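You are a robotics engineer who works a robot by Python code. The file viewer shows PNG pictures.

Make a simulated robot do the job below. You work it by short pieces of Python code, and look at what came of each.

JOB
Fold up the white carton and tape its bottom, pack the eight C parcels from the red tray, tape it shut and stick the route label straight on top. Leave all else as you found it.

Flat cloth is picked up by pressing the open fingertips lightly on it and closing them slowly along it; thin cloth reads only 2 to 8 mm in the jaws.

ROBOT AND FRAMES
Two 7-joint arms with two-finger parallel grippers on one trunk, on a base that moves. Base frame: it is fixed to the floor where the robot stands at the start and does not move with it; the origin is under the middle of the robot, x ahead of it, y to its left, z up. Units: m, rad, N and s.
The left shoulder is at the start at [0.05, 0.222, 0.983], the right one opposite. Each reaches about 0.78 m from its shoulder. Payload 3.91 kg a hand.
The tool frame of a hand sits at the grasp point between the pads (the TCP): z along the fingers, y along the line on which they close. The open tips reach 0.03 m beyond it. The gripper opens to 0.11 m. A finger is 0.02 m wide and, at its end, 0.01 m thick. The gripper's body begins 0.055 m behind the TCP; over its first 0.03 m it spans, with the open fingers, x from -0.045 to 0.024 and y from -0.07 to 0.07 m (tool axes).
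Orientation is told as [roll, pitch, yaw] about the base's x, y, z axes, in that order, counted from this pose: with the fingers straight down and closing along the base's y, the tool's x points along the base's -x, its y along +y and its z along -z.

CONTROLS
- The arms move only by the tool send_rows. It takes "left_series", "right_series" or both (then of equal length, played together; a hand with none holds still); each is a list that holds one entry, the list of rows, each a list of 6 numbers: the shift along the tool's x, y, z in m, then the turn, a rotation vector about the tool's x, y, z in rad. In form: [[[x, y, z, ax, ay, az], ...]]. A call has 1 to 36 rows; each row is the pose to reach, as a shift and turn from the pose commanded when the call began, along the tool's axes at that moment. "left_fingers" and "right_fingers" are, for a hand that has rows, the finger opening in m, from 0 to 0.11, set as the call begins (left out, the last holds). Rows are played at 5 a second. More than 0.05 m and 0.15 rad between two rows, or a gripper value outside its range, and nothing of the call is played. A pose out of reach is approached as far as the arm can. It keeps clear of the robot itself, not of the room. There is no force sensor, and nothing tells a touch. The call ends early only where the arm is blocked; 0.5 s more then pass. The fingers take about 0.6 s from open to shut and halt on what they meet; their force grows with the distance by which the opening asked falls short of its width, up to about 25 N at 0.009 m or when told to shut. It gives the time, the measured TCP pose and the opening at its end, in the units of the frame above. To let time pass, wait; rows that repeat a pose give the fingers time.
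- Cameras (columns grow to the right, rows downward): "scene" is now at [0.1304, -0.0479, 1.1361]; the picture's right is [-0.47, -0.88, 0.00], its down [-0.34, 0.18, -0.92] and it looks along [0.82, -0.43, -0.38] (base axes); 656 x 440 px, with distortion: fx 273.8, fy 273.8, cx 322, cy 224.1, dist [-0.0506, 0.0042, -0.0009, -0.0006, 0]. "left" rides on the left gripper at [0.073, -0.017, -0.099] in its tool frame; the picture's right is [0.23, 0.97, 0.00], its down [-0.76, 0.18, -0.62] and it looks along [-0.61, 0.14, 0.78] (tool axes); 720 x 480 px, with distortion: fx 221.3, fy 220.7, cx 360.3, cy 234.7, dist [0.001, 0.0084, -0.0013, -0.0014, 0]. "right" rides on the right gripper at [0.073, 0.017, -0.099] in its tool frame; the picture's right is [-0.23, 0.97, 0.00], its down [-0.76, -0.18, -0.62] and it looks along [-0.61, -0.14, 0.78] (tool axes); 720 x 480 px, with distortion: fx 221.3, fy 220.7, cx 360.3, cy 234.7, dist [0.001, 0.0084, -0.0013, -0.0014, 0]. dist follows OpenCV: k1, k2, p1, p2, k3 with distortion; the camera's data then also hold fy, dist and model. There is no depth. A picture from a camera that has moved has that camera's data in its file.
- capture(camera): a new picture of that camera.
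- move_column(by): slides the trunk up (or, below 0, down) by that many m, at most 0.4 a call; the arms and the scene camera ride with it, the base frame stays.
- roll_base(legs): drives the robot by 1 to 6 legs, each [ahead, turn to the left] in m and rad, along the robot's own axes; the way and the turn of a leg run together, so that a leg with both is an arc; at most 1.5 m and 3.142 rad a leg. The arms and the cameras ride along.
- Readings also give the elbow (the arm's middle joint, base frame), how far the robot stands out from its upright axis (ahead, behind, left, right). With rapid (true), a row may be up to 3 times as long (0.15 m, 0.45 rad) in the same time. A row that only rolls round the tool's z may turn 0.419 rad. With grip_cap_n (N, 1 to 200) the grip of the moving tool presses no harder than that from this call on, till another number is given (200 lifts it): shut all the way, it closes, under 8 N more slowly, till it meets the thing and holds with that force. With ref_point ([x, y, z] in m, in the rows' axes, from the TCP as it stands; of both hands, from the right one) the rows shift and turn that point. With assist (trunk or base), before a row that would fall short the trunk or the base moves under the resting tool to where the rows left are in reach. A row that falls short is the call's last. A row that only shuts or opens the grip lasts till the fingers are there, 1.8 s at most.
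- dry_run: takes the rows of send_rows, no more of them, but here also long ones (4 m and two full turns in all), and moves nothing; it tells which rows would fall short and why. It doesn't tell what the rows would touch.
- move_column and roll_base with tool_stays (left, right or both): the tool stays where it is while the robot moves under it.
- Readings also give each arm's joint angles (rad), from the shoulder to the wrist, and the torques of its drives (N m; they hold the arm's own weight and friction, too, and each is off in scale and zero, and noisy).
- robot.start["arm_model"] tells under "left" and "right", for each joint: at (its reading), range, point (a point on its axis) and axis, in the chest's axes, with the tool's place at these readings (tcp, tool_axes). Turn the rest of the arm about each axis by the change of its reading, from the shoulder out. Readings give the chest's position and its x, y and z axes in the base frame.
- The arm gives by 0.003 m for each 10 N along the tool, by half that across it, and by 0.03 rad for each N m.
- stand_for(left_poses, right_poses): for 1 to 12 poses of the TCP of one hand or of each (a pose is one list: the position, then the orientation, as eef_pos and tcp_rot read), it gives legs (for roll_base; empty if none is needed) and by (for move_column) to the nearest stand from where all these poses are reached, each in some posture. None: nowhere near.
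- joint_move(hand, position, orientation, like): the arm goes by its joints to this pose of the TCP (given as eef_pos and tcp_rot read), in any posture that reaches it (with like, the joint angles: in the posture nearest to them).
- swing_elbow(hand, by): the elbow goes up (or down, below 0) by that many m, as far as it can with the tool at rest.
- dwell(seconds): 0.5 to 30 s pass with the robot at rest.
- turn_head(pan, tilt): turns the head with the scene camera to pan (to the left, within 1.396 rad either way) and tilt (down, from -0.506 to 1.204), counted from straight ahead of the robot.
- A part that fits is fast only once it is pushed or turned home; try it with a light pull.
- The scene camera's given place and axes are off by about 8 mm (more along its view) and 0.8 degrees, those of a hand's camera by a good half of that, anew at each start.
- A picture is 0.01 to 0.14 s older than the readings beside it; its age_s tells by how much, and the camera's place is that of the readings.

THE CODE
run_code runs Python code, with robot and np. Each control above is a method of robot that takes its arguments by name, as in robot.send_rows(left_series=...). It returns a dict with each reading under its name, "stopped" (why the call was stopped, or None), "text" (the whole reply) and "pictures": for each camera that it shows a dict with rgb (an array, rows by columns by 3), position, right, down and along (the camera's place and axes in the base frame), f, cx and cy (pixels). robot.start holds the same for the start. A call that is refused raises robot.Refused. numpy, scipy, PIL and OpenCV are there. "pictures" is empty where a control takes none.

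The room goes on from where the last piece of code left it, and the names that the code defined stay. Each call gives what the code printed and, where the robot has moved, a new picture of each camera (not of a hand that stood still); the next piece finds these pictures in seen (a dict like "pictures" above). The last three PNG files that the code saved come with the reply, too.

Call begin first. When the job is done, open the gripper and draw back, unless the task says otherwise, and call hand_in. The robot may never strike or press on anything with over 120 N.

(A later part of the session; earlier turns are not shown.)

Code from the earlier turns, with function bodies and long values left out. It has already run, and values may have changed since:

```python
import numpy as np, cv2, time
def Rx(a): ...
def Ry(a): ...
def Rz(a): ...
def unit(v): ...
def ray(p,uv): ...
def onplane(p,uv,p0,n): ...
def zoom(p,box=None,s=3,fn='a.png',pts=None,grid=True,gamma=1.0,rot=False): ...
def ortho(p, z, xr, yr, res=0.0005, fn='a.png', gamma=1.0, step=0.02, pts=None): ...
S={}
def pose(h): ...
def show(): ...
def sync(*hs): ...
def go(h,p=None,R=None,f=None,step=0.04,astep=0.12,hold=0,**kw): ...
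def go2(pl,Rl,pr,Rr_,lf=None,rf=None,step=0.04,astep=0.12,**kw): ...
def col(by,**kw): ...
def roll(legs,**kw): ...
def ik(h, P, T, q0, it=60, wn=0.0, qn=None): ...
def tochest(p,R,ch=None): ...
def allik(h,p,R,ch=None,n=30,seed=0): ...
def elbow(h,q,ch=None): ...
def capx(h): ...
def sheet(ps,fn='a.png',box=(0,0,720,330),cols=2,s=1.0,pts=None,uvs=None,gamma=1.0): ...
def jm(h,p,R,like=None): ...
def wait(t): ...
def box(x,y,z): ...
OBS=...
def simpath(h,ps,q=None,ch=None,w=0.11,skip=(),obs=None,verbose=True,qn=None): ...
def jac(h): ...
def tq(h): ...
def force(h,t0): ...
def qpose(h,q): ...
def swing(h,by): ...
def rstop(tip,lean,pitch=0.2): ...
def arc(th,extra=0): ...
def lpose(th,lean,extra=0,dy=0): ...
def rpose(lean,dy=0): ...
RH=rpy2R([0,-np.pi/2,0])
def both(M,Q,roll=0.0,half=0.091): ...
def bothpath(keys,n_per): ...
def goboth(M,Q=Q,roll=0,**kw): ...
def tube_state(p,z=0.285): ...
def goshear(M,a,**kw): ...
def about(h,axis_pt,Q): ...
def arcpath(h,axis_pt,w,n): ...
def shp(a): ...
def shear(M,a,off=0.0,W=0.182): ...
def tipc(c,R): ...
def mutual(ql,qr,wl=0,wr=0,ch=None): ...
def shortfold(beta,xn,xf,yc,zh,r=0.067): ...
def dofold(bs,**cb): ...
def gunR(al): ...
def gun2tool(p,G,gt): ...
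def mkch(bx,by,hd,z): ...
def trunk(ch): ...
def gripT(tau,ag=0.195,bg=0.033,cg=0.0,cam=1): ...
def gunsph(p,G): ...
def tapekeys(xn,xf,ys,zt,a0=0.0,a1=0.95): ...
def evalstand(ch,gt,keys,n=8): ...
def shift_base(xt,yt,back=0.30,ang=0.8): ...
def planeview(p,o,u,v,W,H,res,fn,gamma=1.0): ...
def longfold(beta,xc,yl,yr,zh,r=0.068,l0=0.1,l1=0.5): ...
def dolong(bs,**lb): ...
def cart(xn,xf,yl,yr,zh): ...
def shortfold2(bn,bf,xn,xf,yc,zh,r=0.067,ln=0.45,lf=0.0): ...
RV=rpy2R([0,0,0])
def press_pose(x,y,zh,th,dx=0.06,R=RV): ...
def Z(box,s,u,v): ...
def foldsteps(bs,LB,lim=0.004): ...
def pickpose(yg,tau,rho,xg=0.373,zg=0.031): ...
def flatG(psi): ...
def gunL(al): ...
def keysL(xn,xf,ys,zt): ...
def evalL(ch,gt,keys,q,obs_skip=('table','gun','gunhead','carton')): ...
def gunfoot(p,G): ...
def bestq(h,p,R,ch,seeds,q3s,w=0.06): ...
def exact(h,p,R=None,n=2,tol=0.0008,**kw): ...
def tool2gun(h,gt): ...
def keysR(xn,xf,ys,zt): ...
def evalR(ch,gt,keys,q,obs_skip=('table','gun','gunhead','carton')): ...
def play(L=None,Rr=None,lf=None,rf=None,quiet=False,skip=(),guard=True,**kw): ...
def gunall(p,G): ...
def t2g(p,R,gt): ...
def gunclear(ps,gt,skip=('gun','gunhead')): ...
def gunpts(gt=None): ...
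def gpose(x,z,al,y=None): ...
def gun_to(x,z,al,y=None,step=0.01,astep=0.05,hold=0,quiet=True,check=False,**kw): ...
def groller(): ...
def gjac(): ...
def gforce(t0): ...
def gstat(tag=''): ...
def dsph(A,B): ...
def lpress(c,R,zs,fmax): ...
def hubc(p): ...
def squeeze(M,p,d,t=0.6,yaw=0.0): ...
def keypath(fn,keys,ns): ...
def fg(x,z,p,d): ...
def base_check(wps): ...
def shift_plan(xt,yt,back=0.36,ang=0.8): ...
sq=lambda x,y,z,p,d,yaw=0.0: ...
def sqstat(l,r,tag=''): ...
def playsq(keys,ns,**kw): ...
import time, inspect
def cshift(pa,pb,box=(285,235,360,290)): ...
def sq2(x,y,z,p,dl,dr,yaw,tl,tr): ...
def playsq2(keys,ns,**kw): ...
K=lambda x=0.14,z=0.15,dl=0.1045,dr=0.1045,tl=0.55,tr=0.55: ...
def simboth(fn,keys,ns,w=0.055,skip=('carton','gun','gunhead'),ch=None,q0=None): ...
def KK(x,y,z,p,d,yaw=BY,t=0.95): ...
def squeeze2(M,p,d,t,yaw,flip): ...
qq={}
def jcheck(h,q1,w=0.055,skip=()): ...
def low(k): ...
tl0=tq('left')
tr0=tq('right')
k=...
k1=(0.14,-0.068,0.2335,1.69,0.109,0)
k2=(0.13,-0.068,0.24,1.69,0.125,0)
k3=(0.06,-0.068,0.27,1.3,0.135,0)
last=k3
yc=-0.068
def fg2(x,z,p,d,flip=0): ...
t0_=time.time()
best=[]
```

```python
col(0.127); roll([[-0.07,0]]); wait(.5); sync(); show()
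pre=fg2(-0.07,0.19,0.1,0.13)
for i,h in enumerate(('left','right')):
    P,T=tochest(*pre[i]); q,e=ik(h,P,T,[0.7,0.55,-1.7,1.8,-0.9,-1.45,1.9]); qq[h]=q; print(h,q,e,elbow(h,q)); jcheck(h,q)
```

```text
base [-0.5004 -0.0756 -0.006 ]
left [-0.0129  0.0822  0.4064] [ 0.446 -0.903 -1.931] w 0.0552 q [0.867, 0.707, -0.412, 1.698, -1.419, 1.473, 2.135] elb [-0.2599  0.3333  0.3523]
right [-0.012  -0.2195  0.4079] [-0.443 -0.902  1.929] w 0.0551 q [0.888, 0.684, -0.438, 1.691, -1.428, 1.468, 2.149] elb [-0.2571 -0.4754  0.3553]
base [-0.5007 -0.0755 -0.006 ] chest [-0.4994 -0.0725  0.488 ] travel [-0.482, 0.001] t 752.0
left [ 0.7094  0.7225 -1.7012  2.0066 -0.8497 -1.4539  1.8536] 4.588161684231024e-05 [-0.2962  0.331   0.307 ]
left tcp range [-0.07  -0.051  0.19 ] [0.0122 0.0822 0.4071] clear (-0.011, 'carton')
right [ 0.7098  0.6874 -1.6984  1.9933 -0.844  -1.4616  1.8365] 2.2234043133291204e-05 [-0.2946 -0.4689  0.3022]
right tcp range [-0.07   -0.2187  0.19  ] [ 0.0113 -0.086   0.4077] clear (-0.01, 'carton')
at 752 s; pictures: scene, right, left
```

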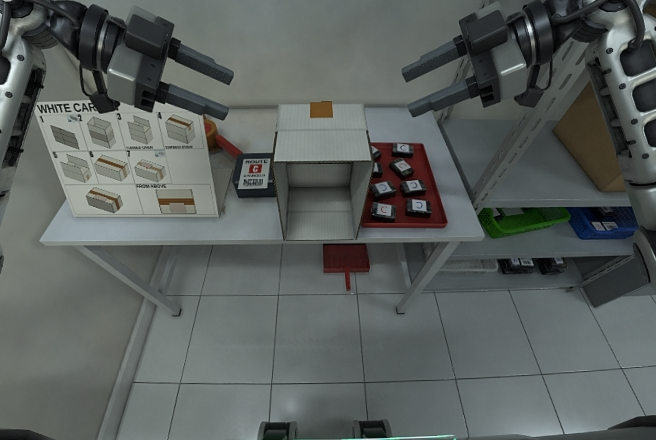

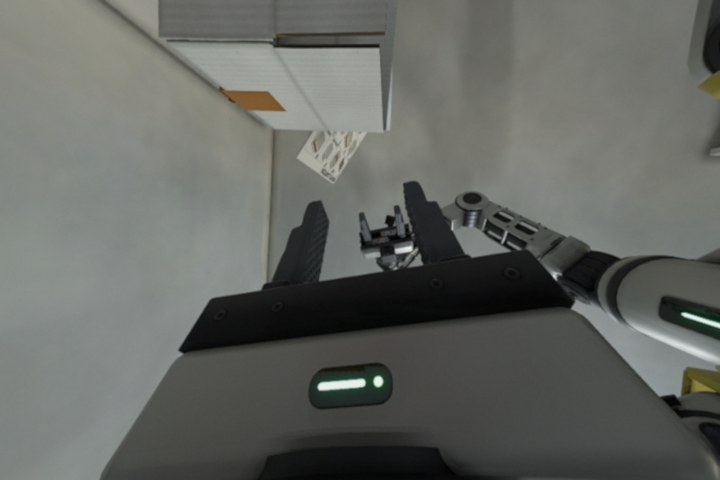

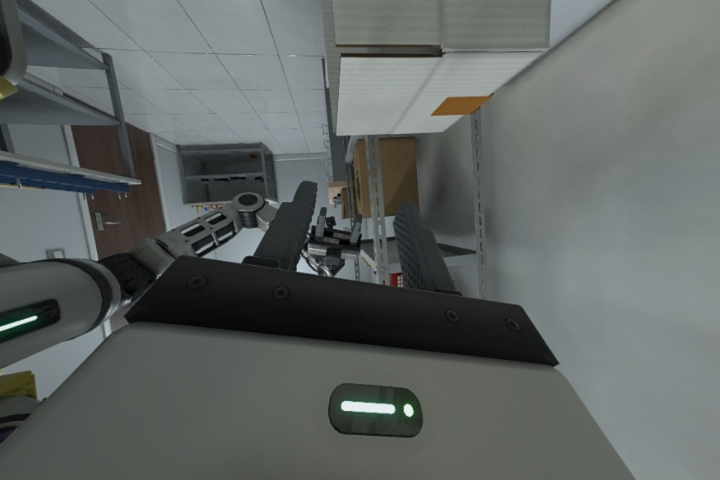

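```python
hi=fg2(-0.03,0.42,0.1,0.2)
okk=True
for i,h in enumerate(('left','right')):
    # walk the IK back from the wanted low posture
    qs,me,mm,wo=simpath(h,[p[i] for p in keypath(fg2,[(-0.07,0.19,0.1,0.13),(-0.07,0.3,0.1,0.17),(-0.03,0.42,0.1,0.2)],[4,4])],q=qq[h],w=0.055)
    qq[h+'hi']=qs[-1]; okk&=jcheck(h,qs[-1])>0.05
if okk:
    for i,h in enumerate(('left','right')): jm(h,*hi[i],like=qq[h+'hi'])
    show()
```

```text
left n 9 ikerr 0.000 margin 0.06 clear (0.03, 'carton', 0) q [ 1.17  1.11 -1.37  2.45 -0.12 -1.33  1.51]
left tcp range [-0.0349 -0.0112  0.4071] [-0.0089  0.132   0.5516] clear (0.116, 'carton')
right n 9 ikerr 0.000 margin 0.07 clear (0.03, 'carton', 0) q [ 1.16  1.06 -1.36  2.44 -0.12 -1.36  1.49]
right tcp range [-0.0353 -0.268   0.4077] [-0.0088 -0.1267  0.5551] clear (0.117, 'carton')
left at [-0.0305  0.1328  0.42  ] [-0.04  -1.469  0.038] q [1.22, 1.115, -1.426, 2.45, -0.124, -1.326, 1.541]
right at [-0.0306 -0.2677  0.4196] [-0.008 -1.471  0.011] q [1.197, 1.058, -1.386, 2.445, -0.113, -1.367, 1.501]
left [-0.0302  0.1327  0.42  ] [-0.049 -1.469  0.047] w 0.0552 q [1.257, 1.117, -1.445, 2.454, -0.103, -1.33, 1.545] elb [-0.3087  0.4085  0.4434]
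right [-0.0306 -0.2677  0.4196] [-0.008 -1.471  0.011] w 0.0551 q [1.197, 1.058, -1.386, 2.445, -0.113, -1.367, 1.501] elb [-0.2978 -0.548   0.4295]
base [-0.5008 -0.0755 -0.006 ] chest [-0.5    -0.072   0.4853] travel [-0.482, 0.001] t 760.2
at 760 s; pictures: scene, right, left
```

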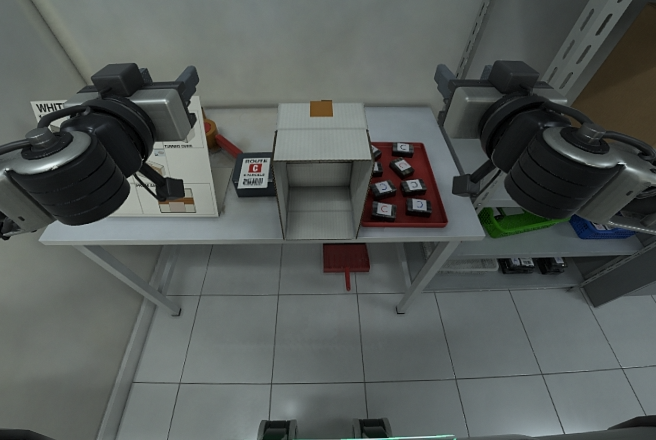

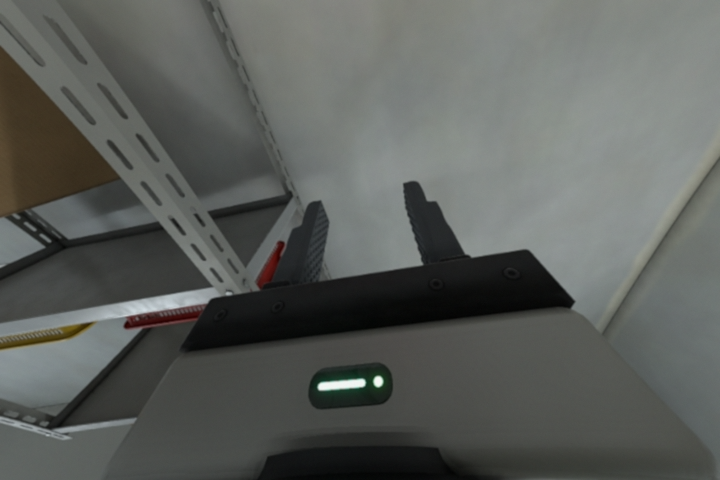

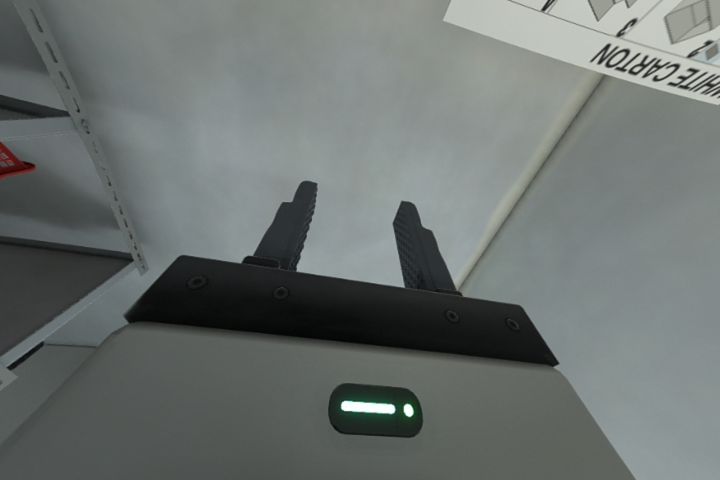

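```python
def playfg(keys,ns,**kw):
    P=keypath(fg2,keys,ns)[1:]
    ok=play([p[0] for p in P],[p[1] for p in P],quiet=True,**kw); sqstat(*P[-1]); return ok
playfg([(-0.03,0.42,0.1,0.2),(-0.05,0.30,0.1,0.19),(-0.07,0.2,0.1,0.15),(-0.06,0.155,0.1,0.093)],[4,4,3]); show()
ps=capx('scene'); pl_=capx('left'); pr_=capx('right')
zoom(ps,(240,90,410,260),5,'a.png',gamma=0.8)
```

```text
L [2.1 0.6 1.2] [11.9 -9.2  0.9] R [ 1.3 -0.5  0.7] [10.8  8.9  2. ]
left [-0.0579  0.0256  0.1562] [ 0.036 -1.474 -0.034] w 0.0552 q [0.707, 0.555, -1.74, 1.806, -0.848, -1.468, 1.906] elb [-0.2776  0.2903  0.2853]
right [-0.0587 -0.1615  0.1557] [-0.    -1.475  0.   ] w 0.0551 q [0.672, 0.527, -1.695, 1.792, -0.866, -1.449, 1.874] elb [-0.2891 -0.4282  0.2765]
base [-0.5008 -0.0755 -0.006 ] chest [-0.5007 -0.073   0.488 ] travel [-0.482, 0.001] t 762.8
at 763 s; pictures: scene, right, left, a.png
```

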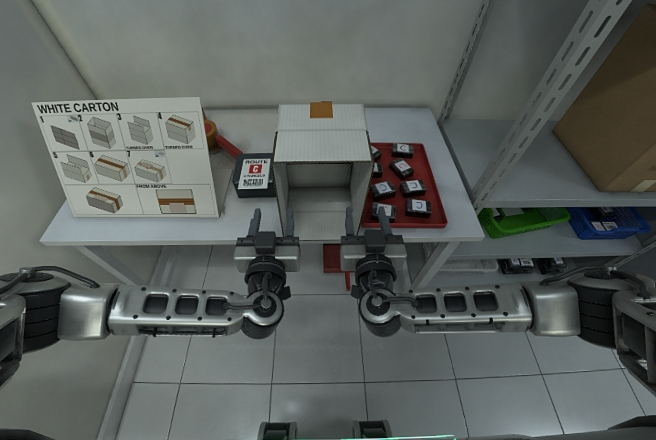

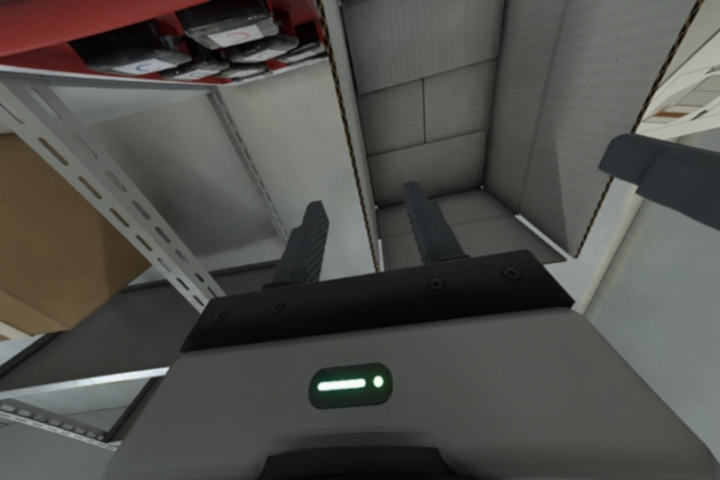

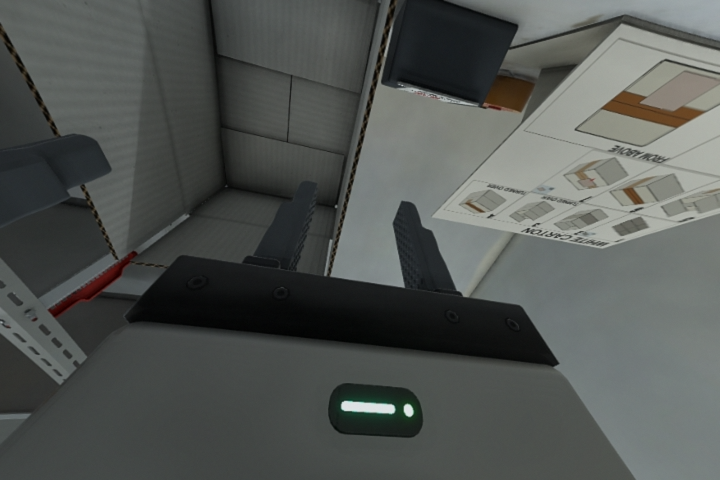

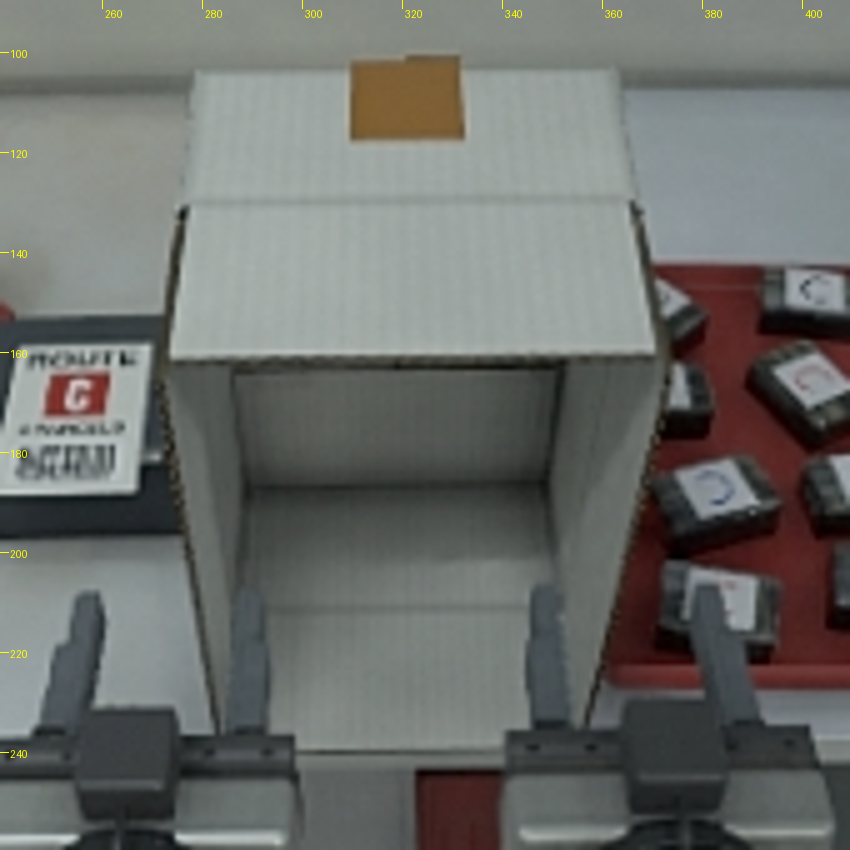

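```python
def line2(a,b):
    N=[];D=[]
    for p,uv in(a,b):
        r=ray(p,uv); n=unit(np.cross(r[0],r[1])); N.append(n); D.append(n@p['position'])
    return lambda z: np.linalg.solve(np.array(N+[[0,0,1.]]),np.array(D+[z]))
eL=line2((pl_,[(392,2),(332,258)]),(pr_,[(700,3),(580,255)])); eR=line2((pr_,[(321,5),(376,265)]),(pl_,[(2,30),(115,258)]))
for z in(0.05,0.15,0.25): print(eL(z),eR(z))
```

```text
[-0.0108  0.0216  0.05  ] [-0.0138 -0.158   0.05  ]
[-0.012   0.0185  0.15  ] [-0.0144 -0.1607  0.15  ]
[-0.0132  0.0154  0.25  ] [-0.0149 -0.1634  0.25  ]
at 763 s; pictures: none, as the robot has not moved
```

```python
def fg3(x,y,z,p,d,r):
    Q=Ry(p-0.1)@Rx(r); R=Q@Ry(0.1)@RH; e=Q@np.array([0,1.,0]); M=np.array([x,y,z])
    return (M+d*e,R),(M-d*e,R)
def playf3(keys,ns,**kw):
    P=keypath(fg3,keys,ns)[1:]
    ok=play([p[0] for p in P],[p[1] for p in P],quiet=True,skip=('carton',),**kw); sqstat(*P[-1]); return ok
k0=(-0.06,-0.068,0.155,0.1,0.093,0); k1=(-0.05,-0.071,0.145,0.1,0.0902,0.029); k2=(0.008,-0.071,0.14,0.1,0.0902,0.029)
playf3([k0,k1,k2],[2,4],lf=0.03,rf=0.03); tl0=tq('left'); tr0=tq('right')
pl_=capx('left'); pr_=capx('right')
sheet([pl_,pr_],'a.png',box=(240,60,480,300),s=2.7,gamma=0.7)
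```

```text
L [1.5 1.2 0.6] [ 7.7 -6.9  1.6] R [0.3 0.1 0.9] [6.4 7.5 2.4]
at 765 s; pictures: scene, right, left, a.png
```

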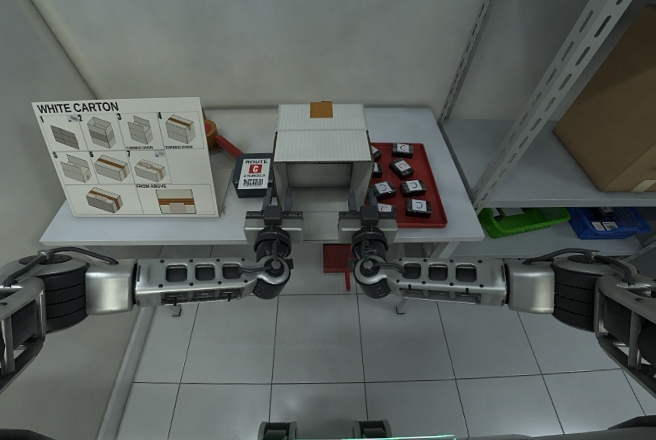

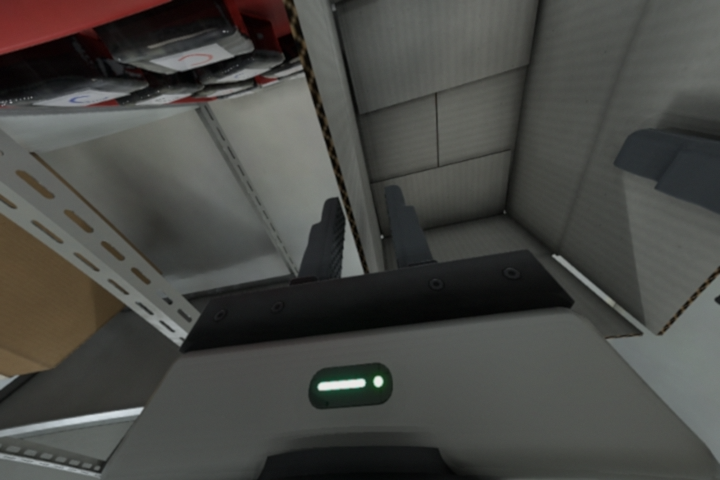

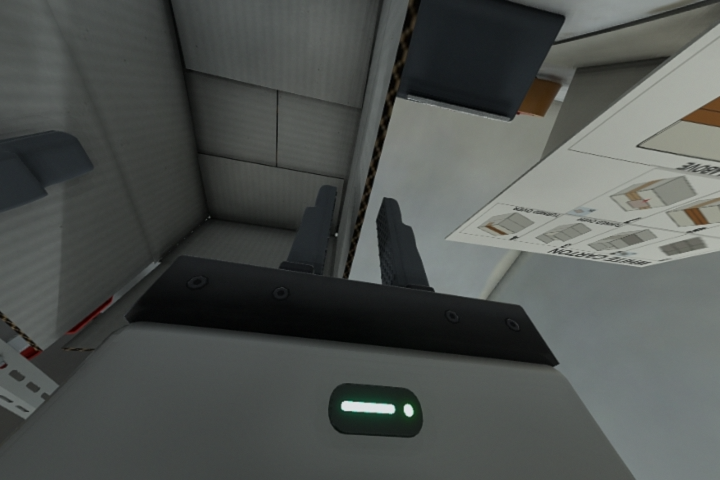

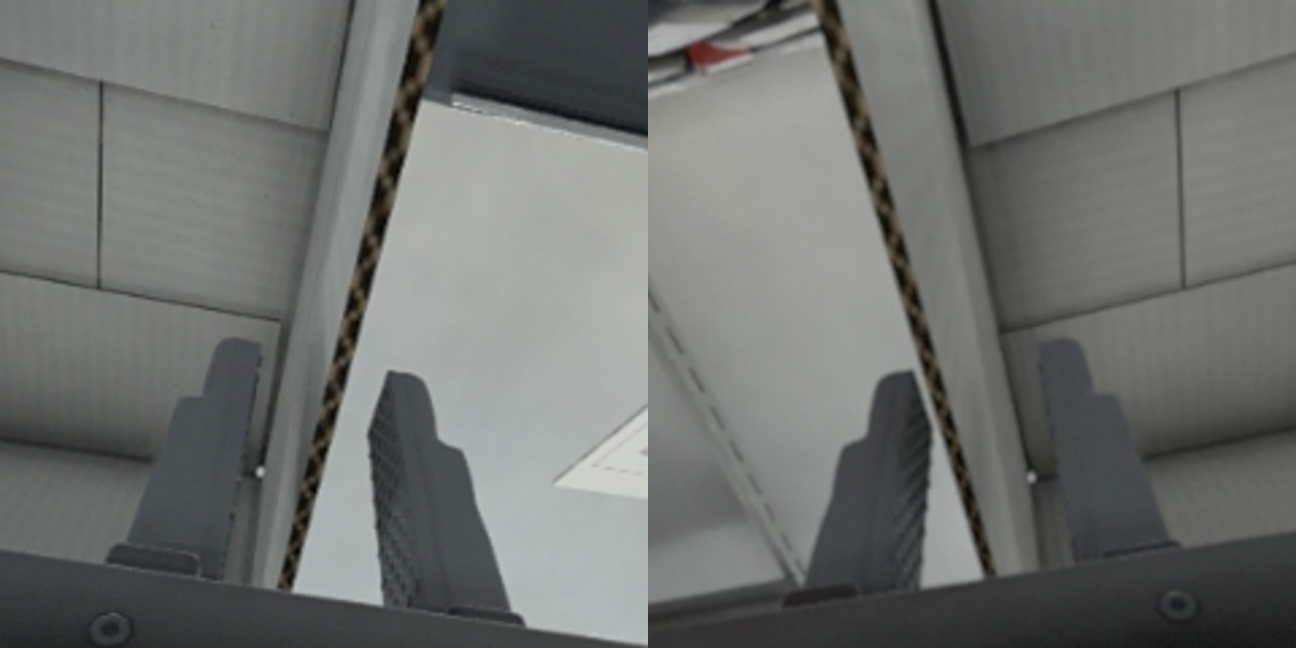

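```python
print(onplane(pl_,[(240+430/2.7,60),(240+287/2.7,60+585/2.7)],(-0.012,0,0),(1,0,0)),pose('left')[0])
print(onplane(pr_,[(240+(822-648)/2.7,60),(240+(992-648)/2.7,60+575/2.7)],(-0.0144,0,0),(1,0,0)),pose('right')[0])
playf3([k2,k2],[3],lf=0.0,rf=0.0); print(S['left_width'],S['right_width'])
k3=(0.012,-0.070,0.165,0.1,0.0902,0.0)
playf3([k2,k3],[4]); last=k3; show()
```

```text
[[-0.012   0.0214  0.0671]
 [-0.012   0.0191  0.1634]] [0.0095 0.0204 0.1432]
[[-0.0144 -0.1599  0.0594]
 [-0.0144 -0.1617  0.1541]] [ 0.0083 -0.1611  0.1383]
 L [2.1 0.5 0.3] [-3.4  4.2  2.3] R [ 0.2 -1.   0.2] [-1.3 -3.8  1.4]
0.0028 0.0029
 L [ 0.3  0.8 -1.2] [-0.7  3.1 -0.7] R [ 2.   0.1 -0.7] [ 0.1 -3.5 -2. ]
left [0.0123 0.021  0.1638] [ 0.028 -1.47  -0.014] w 0.0028 q [0.806, 0.489, -1.674, 1.635, -0.735, -1.323, 1.92] elb [-0.2528  0.2702  0.2988]
right [ 0.014  -0.1601  0.1643] [-0.009 -1.47   0.   ] w 0.0029 q [0.78, 0.471, -1.632, 1.623, -0.752, -1.3, 1.894] elb [-0.2574 -0.4128  0.2881]
base [-0.5008 -0.0755 -0.006 ] chest [-0.5005 -0.0729  0.4878] travel [-0.482, 0.001] t 768.1
at 768 s; pictures: scene, right, left
```

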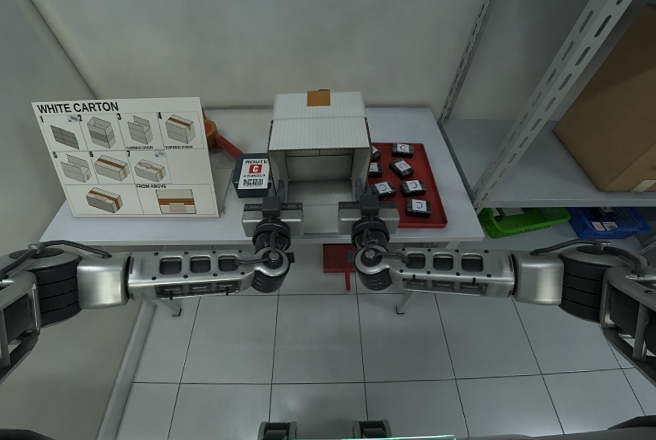

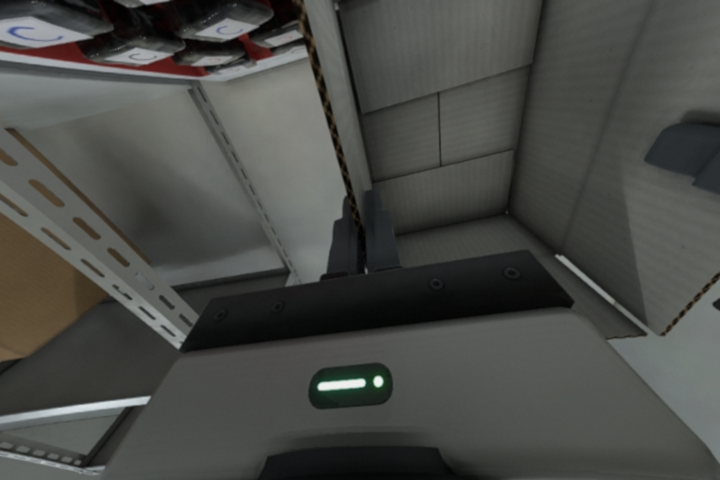

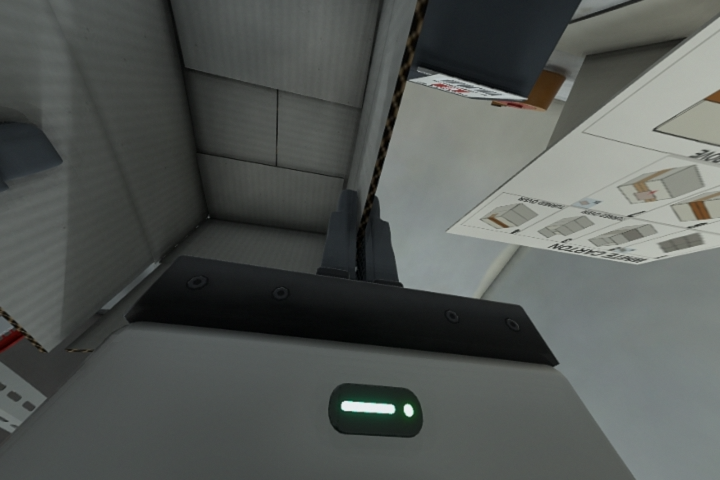

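```python
keys=[last,(0.02,-0.070,0.235,0.3,0.0902,0),(0.02,-0.070,0.29,0.9,0.0902,0)]
o=simboth(fg3,keys,[4,7],w=0.01)
ch=mkch(-0.30,-0.073,0,0.488)
keys2=[(0.22,-0.070,0.29,0.9,0.0902,0),(0.214,-0.070,0.26,1.4,0.0902,0),(0.214,-0.070,0.2,1.67,0.0902,0),(0.214,-0.070,0.17,1.67,0.0902,0)]
o2=simboth(fg3,keys2,[6,4,2],w=0.01,ch=ch,q0={h:o[h][-1] for h in o})
playf3(keys,[4,7]); last=keys[-1]; show()
```

```text
left n 12 ikerr 0.000 margin 0.50 clear (0.103, 'disp', 0) q [ 1.21  0.55 -1.31  1.88  0.66 -1.51  1.24]
right n 12 ikerr 0.000 margin 0.47 clear (0.113, 'tray', 0) q [ 1.17  0.51 -1.26  1.86  0.63 -1.54  1.21]
left n 13 ikerr 0.000 margin 0.33 clear (0.065, 'disp', 12) q [ 1.15  0.28 -1.28  1.13  1.21 -1.61  0.8 ]
right n 13 ikerr 0.000 margin 0.30 clear (0.096, 'shelf', 0) q [ 1.12  0.25 -1.22  1.12  1.16 -1.64  0.79]
 L [ 0.6  0.6 -0.3] [-5.5  4.7 -2.7] R [ 2.3 -0.5 -0.5] [-4.7 -4.7 -3.4]
left [0.0206 0.0208 0.2897] [ 0.008 -0.672  0.003] w 0.0028 q [1.21, 0.543, -1.312, 1.878, 0.651, -1.522, 1.25] elb [-0.1986  0.2872  0.4004]
right [ 0.0223 -0.1607  0.2895] [-0.014 -0.672 -0.001] w 0.0029 q [1.168, 0.504, -1.26, 1.861, 0.618, -1.553, 1.211] elb [-0.2005 -0.421   0.3883]
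base [-0.5008 -0.0755 -0.006 ] chest [-0.5005 -0.0728  0.4885] travel [-0.482, 0.001] t 770.8
at 771 s; pictures: scene, right, left
```

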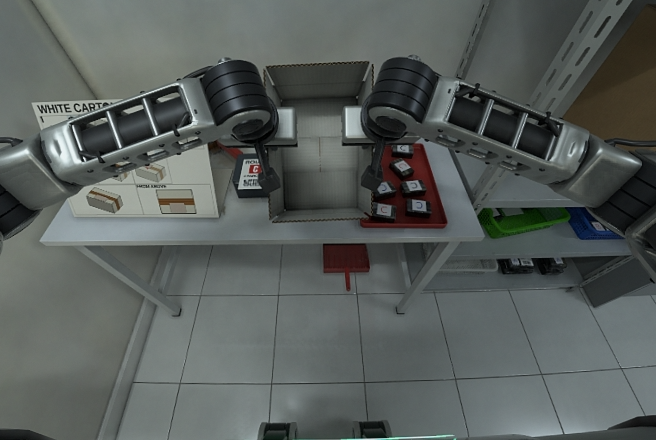

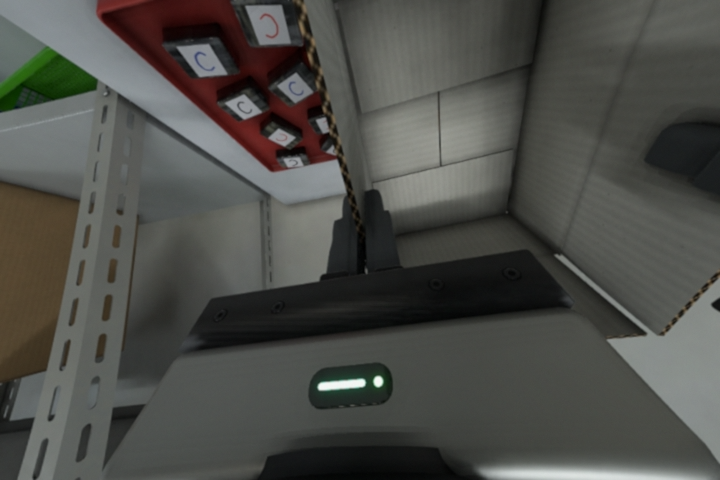

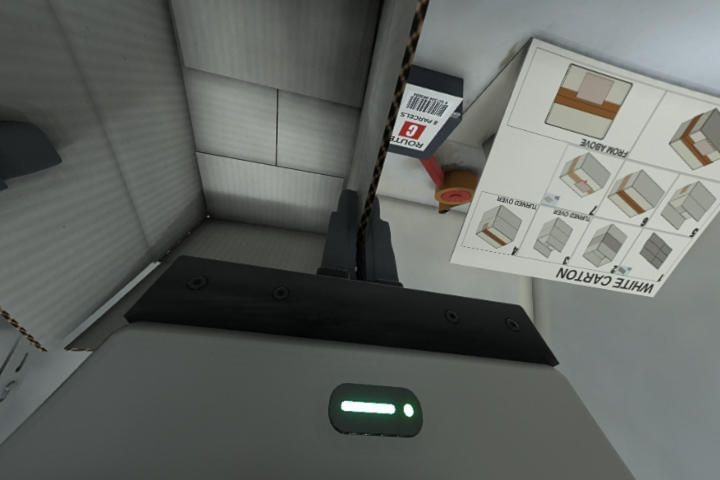

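```python
roll([[0.2,0]]); wait(.5); sync(); show()
M=(pose('left')[0]+pose('right')[0])/2; print(M)
keys2=[(M[0],M[1],M[2],0.9,0.0902,0),(0.214,-0.070,0.265,1.4,0.0902,0),(0.214,-0.070,0.205,1.67,0.0902,0)]
if abs(M[0]-0.22)<0.02 and abs(M[1]+0.07)<0.015:
    playf3(keys2,[7,5]); last=keys2[-1]; show()
```

```text
base [-0.3016 -0.0737  0.001 ]
left [0.2192 0.022  0.2895] [ 0.008 -0.672  0.005] w 0.0028 q [1.208, 0.545, -1.311, 1.878, 0.651, -1.518, 1.248] elb [-0.0004  0.2858  0.3986]
right [ 0.219  -0.1605  0.2914] [-0.01  -0.671  0.003] w 0.0029 q [1.166, 0.506, -1.258, 1.861, 0.62, -1.55, 1.21] elb [-0.0005 -0.426   0.3898]
base [-0.3011 -0.0737  0.001 ] chest [-0.3017 -0.0722  0.4886] travel [-0.483, 0.0] t 773.2
[ 0.2191 -0.0693  0.2904]
 L [-0.7  0.6  1.1] [-4.9  7.1 -4.9] R [ 0.6 -1.2 -2.5] [-3.8 -7.1 -7. ]
left [0.2133 0.0208 0.2061] [ 0.01   0.097 -0.002] w 0.003 q [1.189, 0.291, -1.23, 1.178, 1.211, -1.7, 0.817] elb [0.0205 0.2167 0.3869]
right [ 0.2146 -0.1614  0.2025] [-0.008  0.097  0.003] w 0.003 q [1.157, 0.255, -1.173, 1.155, 1.155, -1.723, 0.803] elb [ 0.0196 -0.3536  0.378 ]
base [-0.2991 -0.0739  0.001 ] chest [-0.3019 -0.0722  0.4887] travel [-0.483, 0.0] t 776.0
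at 776 s; pictures: scene, right, left
```

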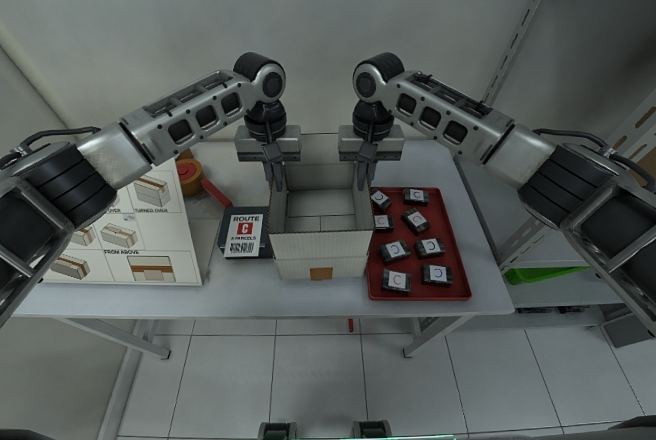

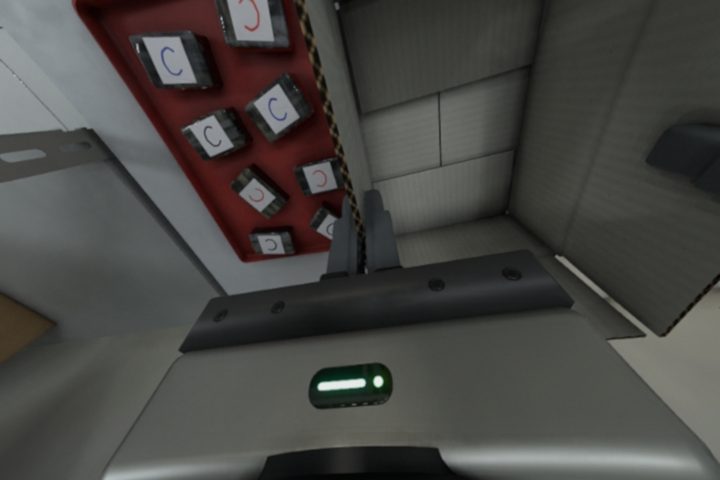

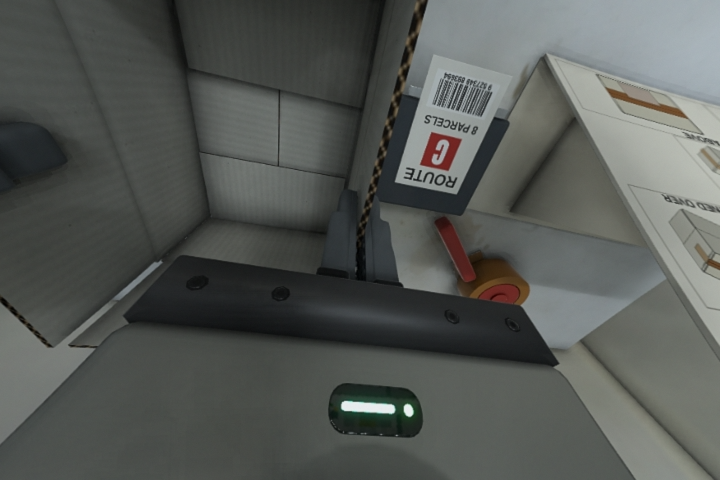

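```python
pl_=capx('left'); ortho(pl_,0.074,(0.08,0.28),(0.0,0.2),res=0.0003,fn='a.png',gamma=0.7)
k=(0.214,-0.060,0.19,1.67,0.0902,0); playf3([last,k],[3]); last=k
tl0=tq('left'); tr0=tq('right')
for z in(0.183,0.179,0.176,0.173,0.170):
    k=(0.214,-0.060,z,1.67,0.0902,0); playf3([last,k],[1]); last=k
    if force('left',tl0)[2]+force('right',tr0)[2]>5: break
print(last)
```

```text
L [-0.7  0.6 -0.3] [-5.2  7.2 -4.1] R [ 0.9 -0.8 -1.4] [-3.7 -7.  -6.6]
 L [ 0.  -1.2  0.2] [ 2.3 -1.6 -1.6] R [ 0.4 -1.9 -1.2] [0.8 0.7 0.2]
 L [ 0.   0.1 -0.8] [-0.3  0.3 -0.1] R [ 1.  -1.7 -1.4] [ 0.6 -0.6 -0.2]
 L [ 0.5 -0.3  0.2] [ 0.9 -0.5 -0.6] R [ 1.4 -0.3 -0.7] [ 0.9 -0.4  0. ]
 L [ 0.4 -0.5  3.2] [-0.6  0.3  4.2] R [-0.3 -1.3  1.9] [-0.  -1.4  4.5]
(0.214, -0.06, 0.173, 1.67, 0.0902, 0)
at 779 s; pictures: scene, right, left, a.png
```

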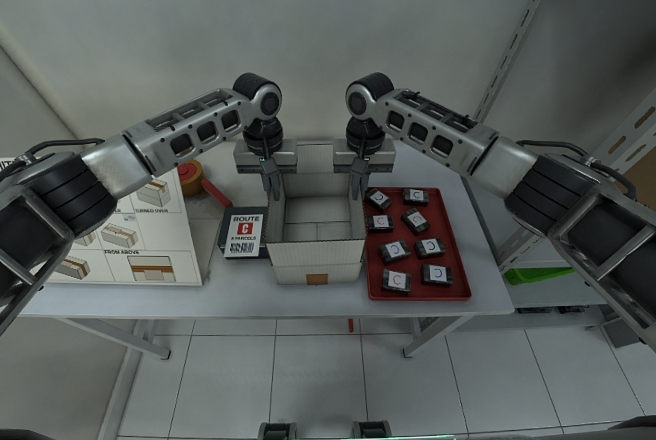

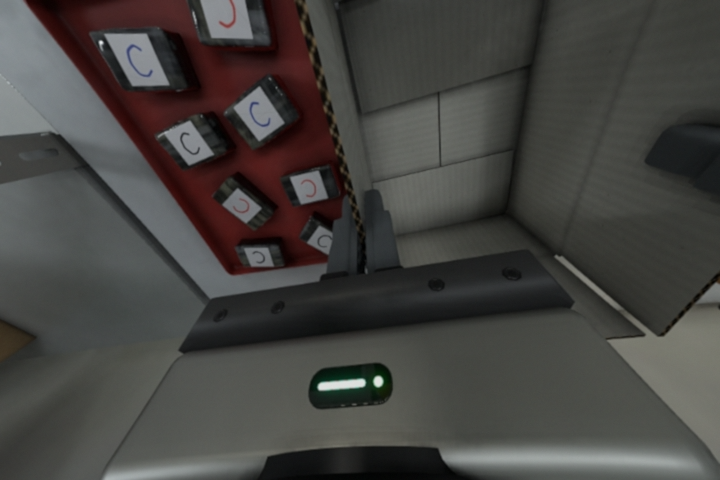

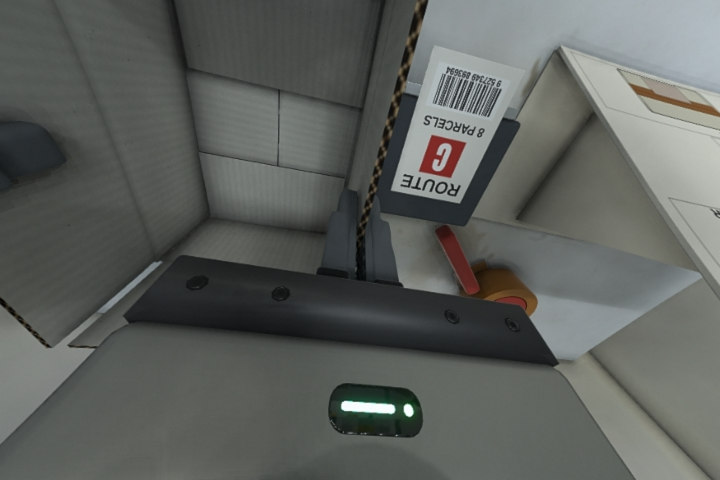

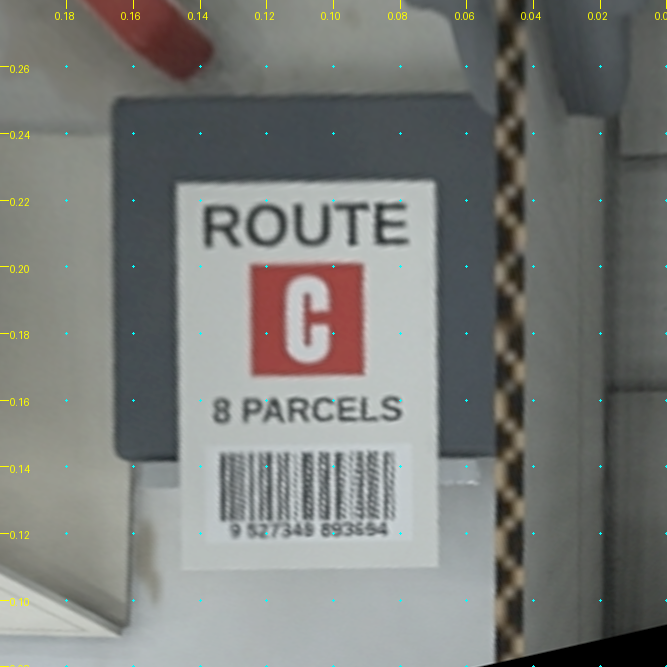

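```python
k=(0.214,-0.060,0.1755,1.67,0.0902,0); playf3([last,k,k],[1,3]); playf3([k,k],[3],lf=0.025,rf=0.025)
k2=(0.219,-0.060,0.25,1.67,0.0902,0); playf3([k,k2],[4])
go2((0.18,0.10,0.33),RV,(0.2,-0.27,0.27),RV,quiet=True,skip=('carton',)); show()
OBS['carton']=box((0.07,0.345),(-0.155,0.035),(0,0.198))
```

```text
L [ 0.5 -0.5  0.7] [ 0.1 -0.4 -0.2] R [-0.2 -0.8 -0.4] [ 0.4 -1.2  0.2]
 L [-0.9 -0.8  0.1] [ 2.6 -7.  -1.6] R [-1.3  1.3 -0.5] [1.4 6.2 0.8]
 L [-1.9 -3.4 -0.6] [ 1.3 -6.8 -2.6] R [-1.1  1.1 -0.4] [-1.3  5.4  1.8]
left [0.1796 0.098  0.3286] [-0.003 -0.005 -0.009] w 0.0249 q [1.405, 0.648, -1.237, 1.621, 1.447, -1.803, 0.929] elb [-0.0073  0.3147  0.456 ]
right [ 0.2004 -0.2692  0.2677] [0.014 0.002 0.003] w 0.025 q [1.183, 0.625, -1.091, 1.511, 1.248, -1.778, 0.771] elb [-0.0162 -0.4526  0.4024]
base [-0.2992 -0.0739  0.001 ] chest [-0.3008 -0.0733  0.4888] travel [-0.483, 0.0] t 784.1
at 784 s; pictures: scene, right, left
```

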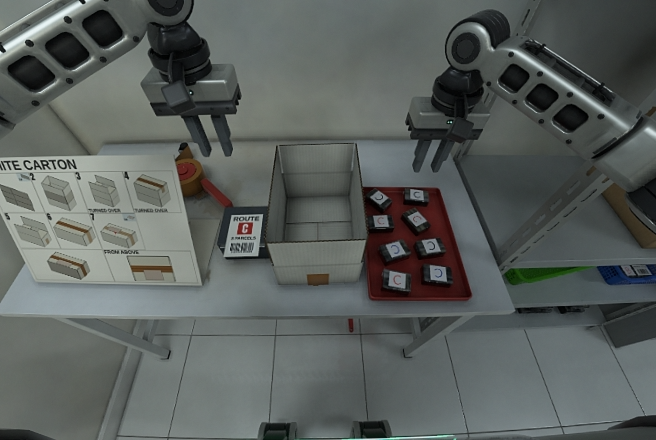

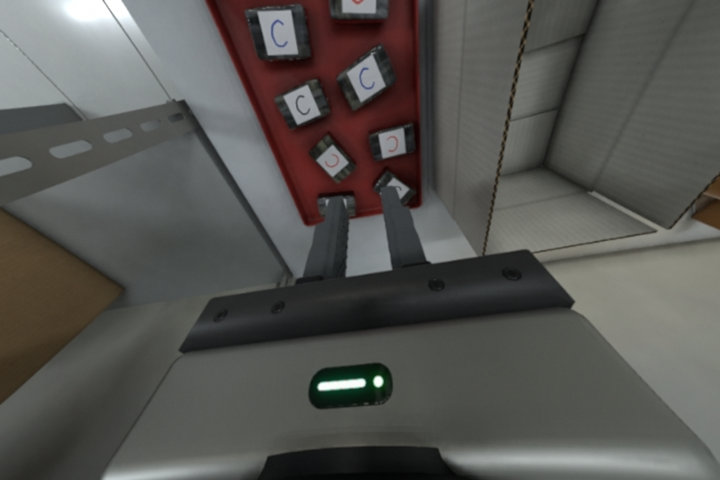

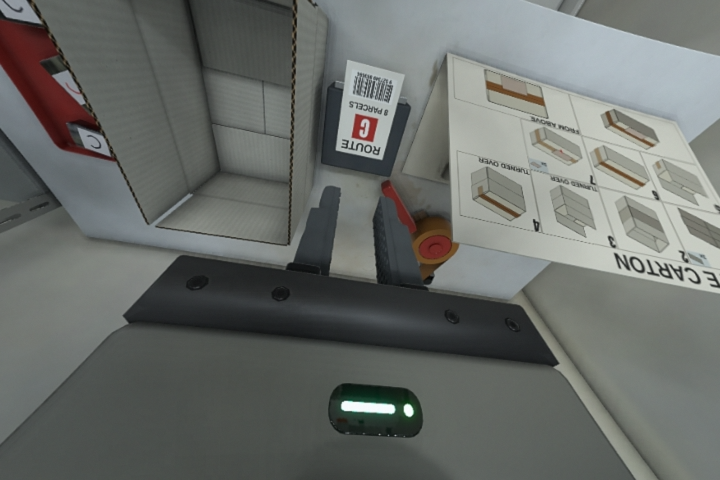

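```python
PP=[]
for p in((0.13,-0.29,0.17),(0.22,-0.31,0.16),(0.30,-0.28,0.16)):
    go('right',p,RV,f=0.11,hold=1,quiet=True); PP.append(capx('right')); print(S['right_joint angles'])
ortho(PP[0],0.032,(0.01,0.21),(-0.43,-0.16),res=0.00025,fn='a.png',gamma=0.6)
ortho(PP[2],0.032,(0.18,0.38),(-0.43,-0.16),res=0.00025,fn='b.png',gamma=0.6)
ortho(PP[1],0.032,(0.02,0.32),(-0.43,-0.16),res=0.0003,fn='c.png',gamma=0.6)
```

```text
[0.916, 0.792, -1.136, 1.761, 1.133, -1.587, 0.857]
[1.025, 0.609, -1.126, 1.281, 1.129, -1.543, 0.572]
[1.192, 0.251, -1.129, 0.632, 1.096, -1.466, 0.316]
at 788 s; pictures: scene, right, a.png, b.png, c.png
```

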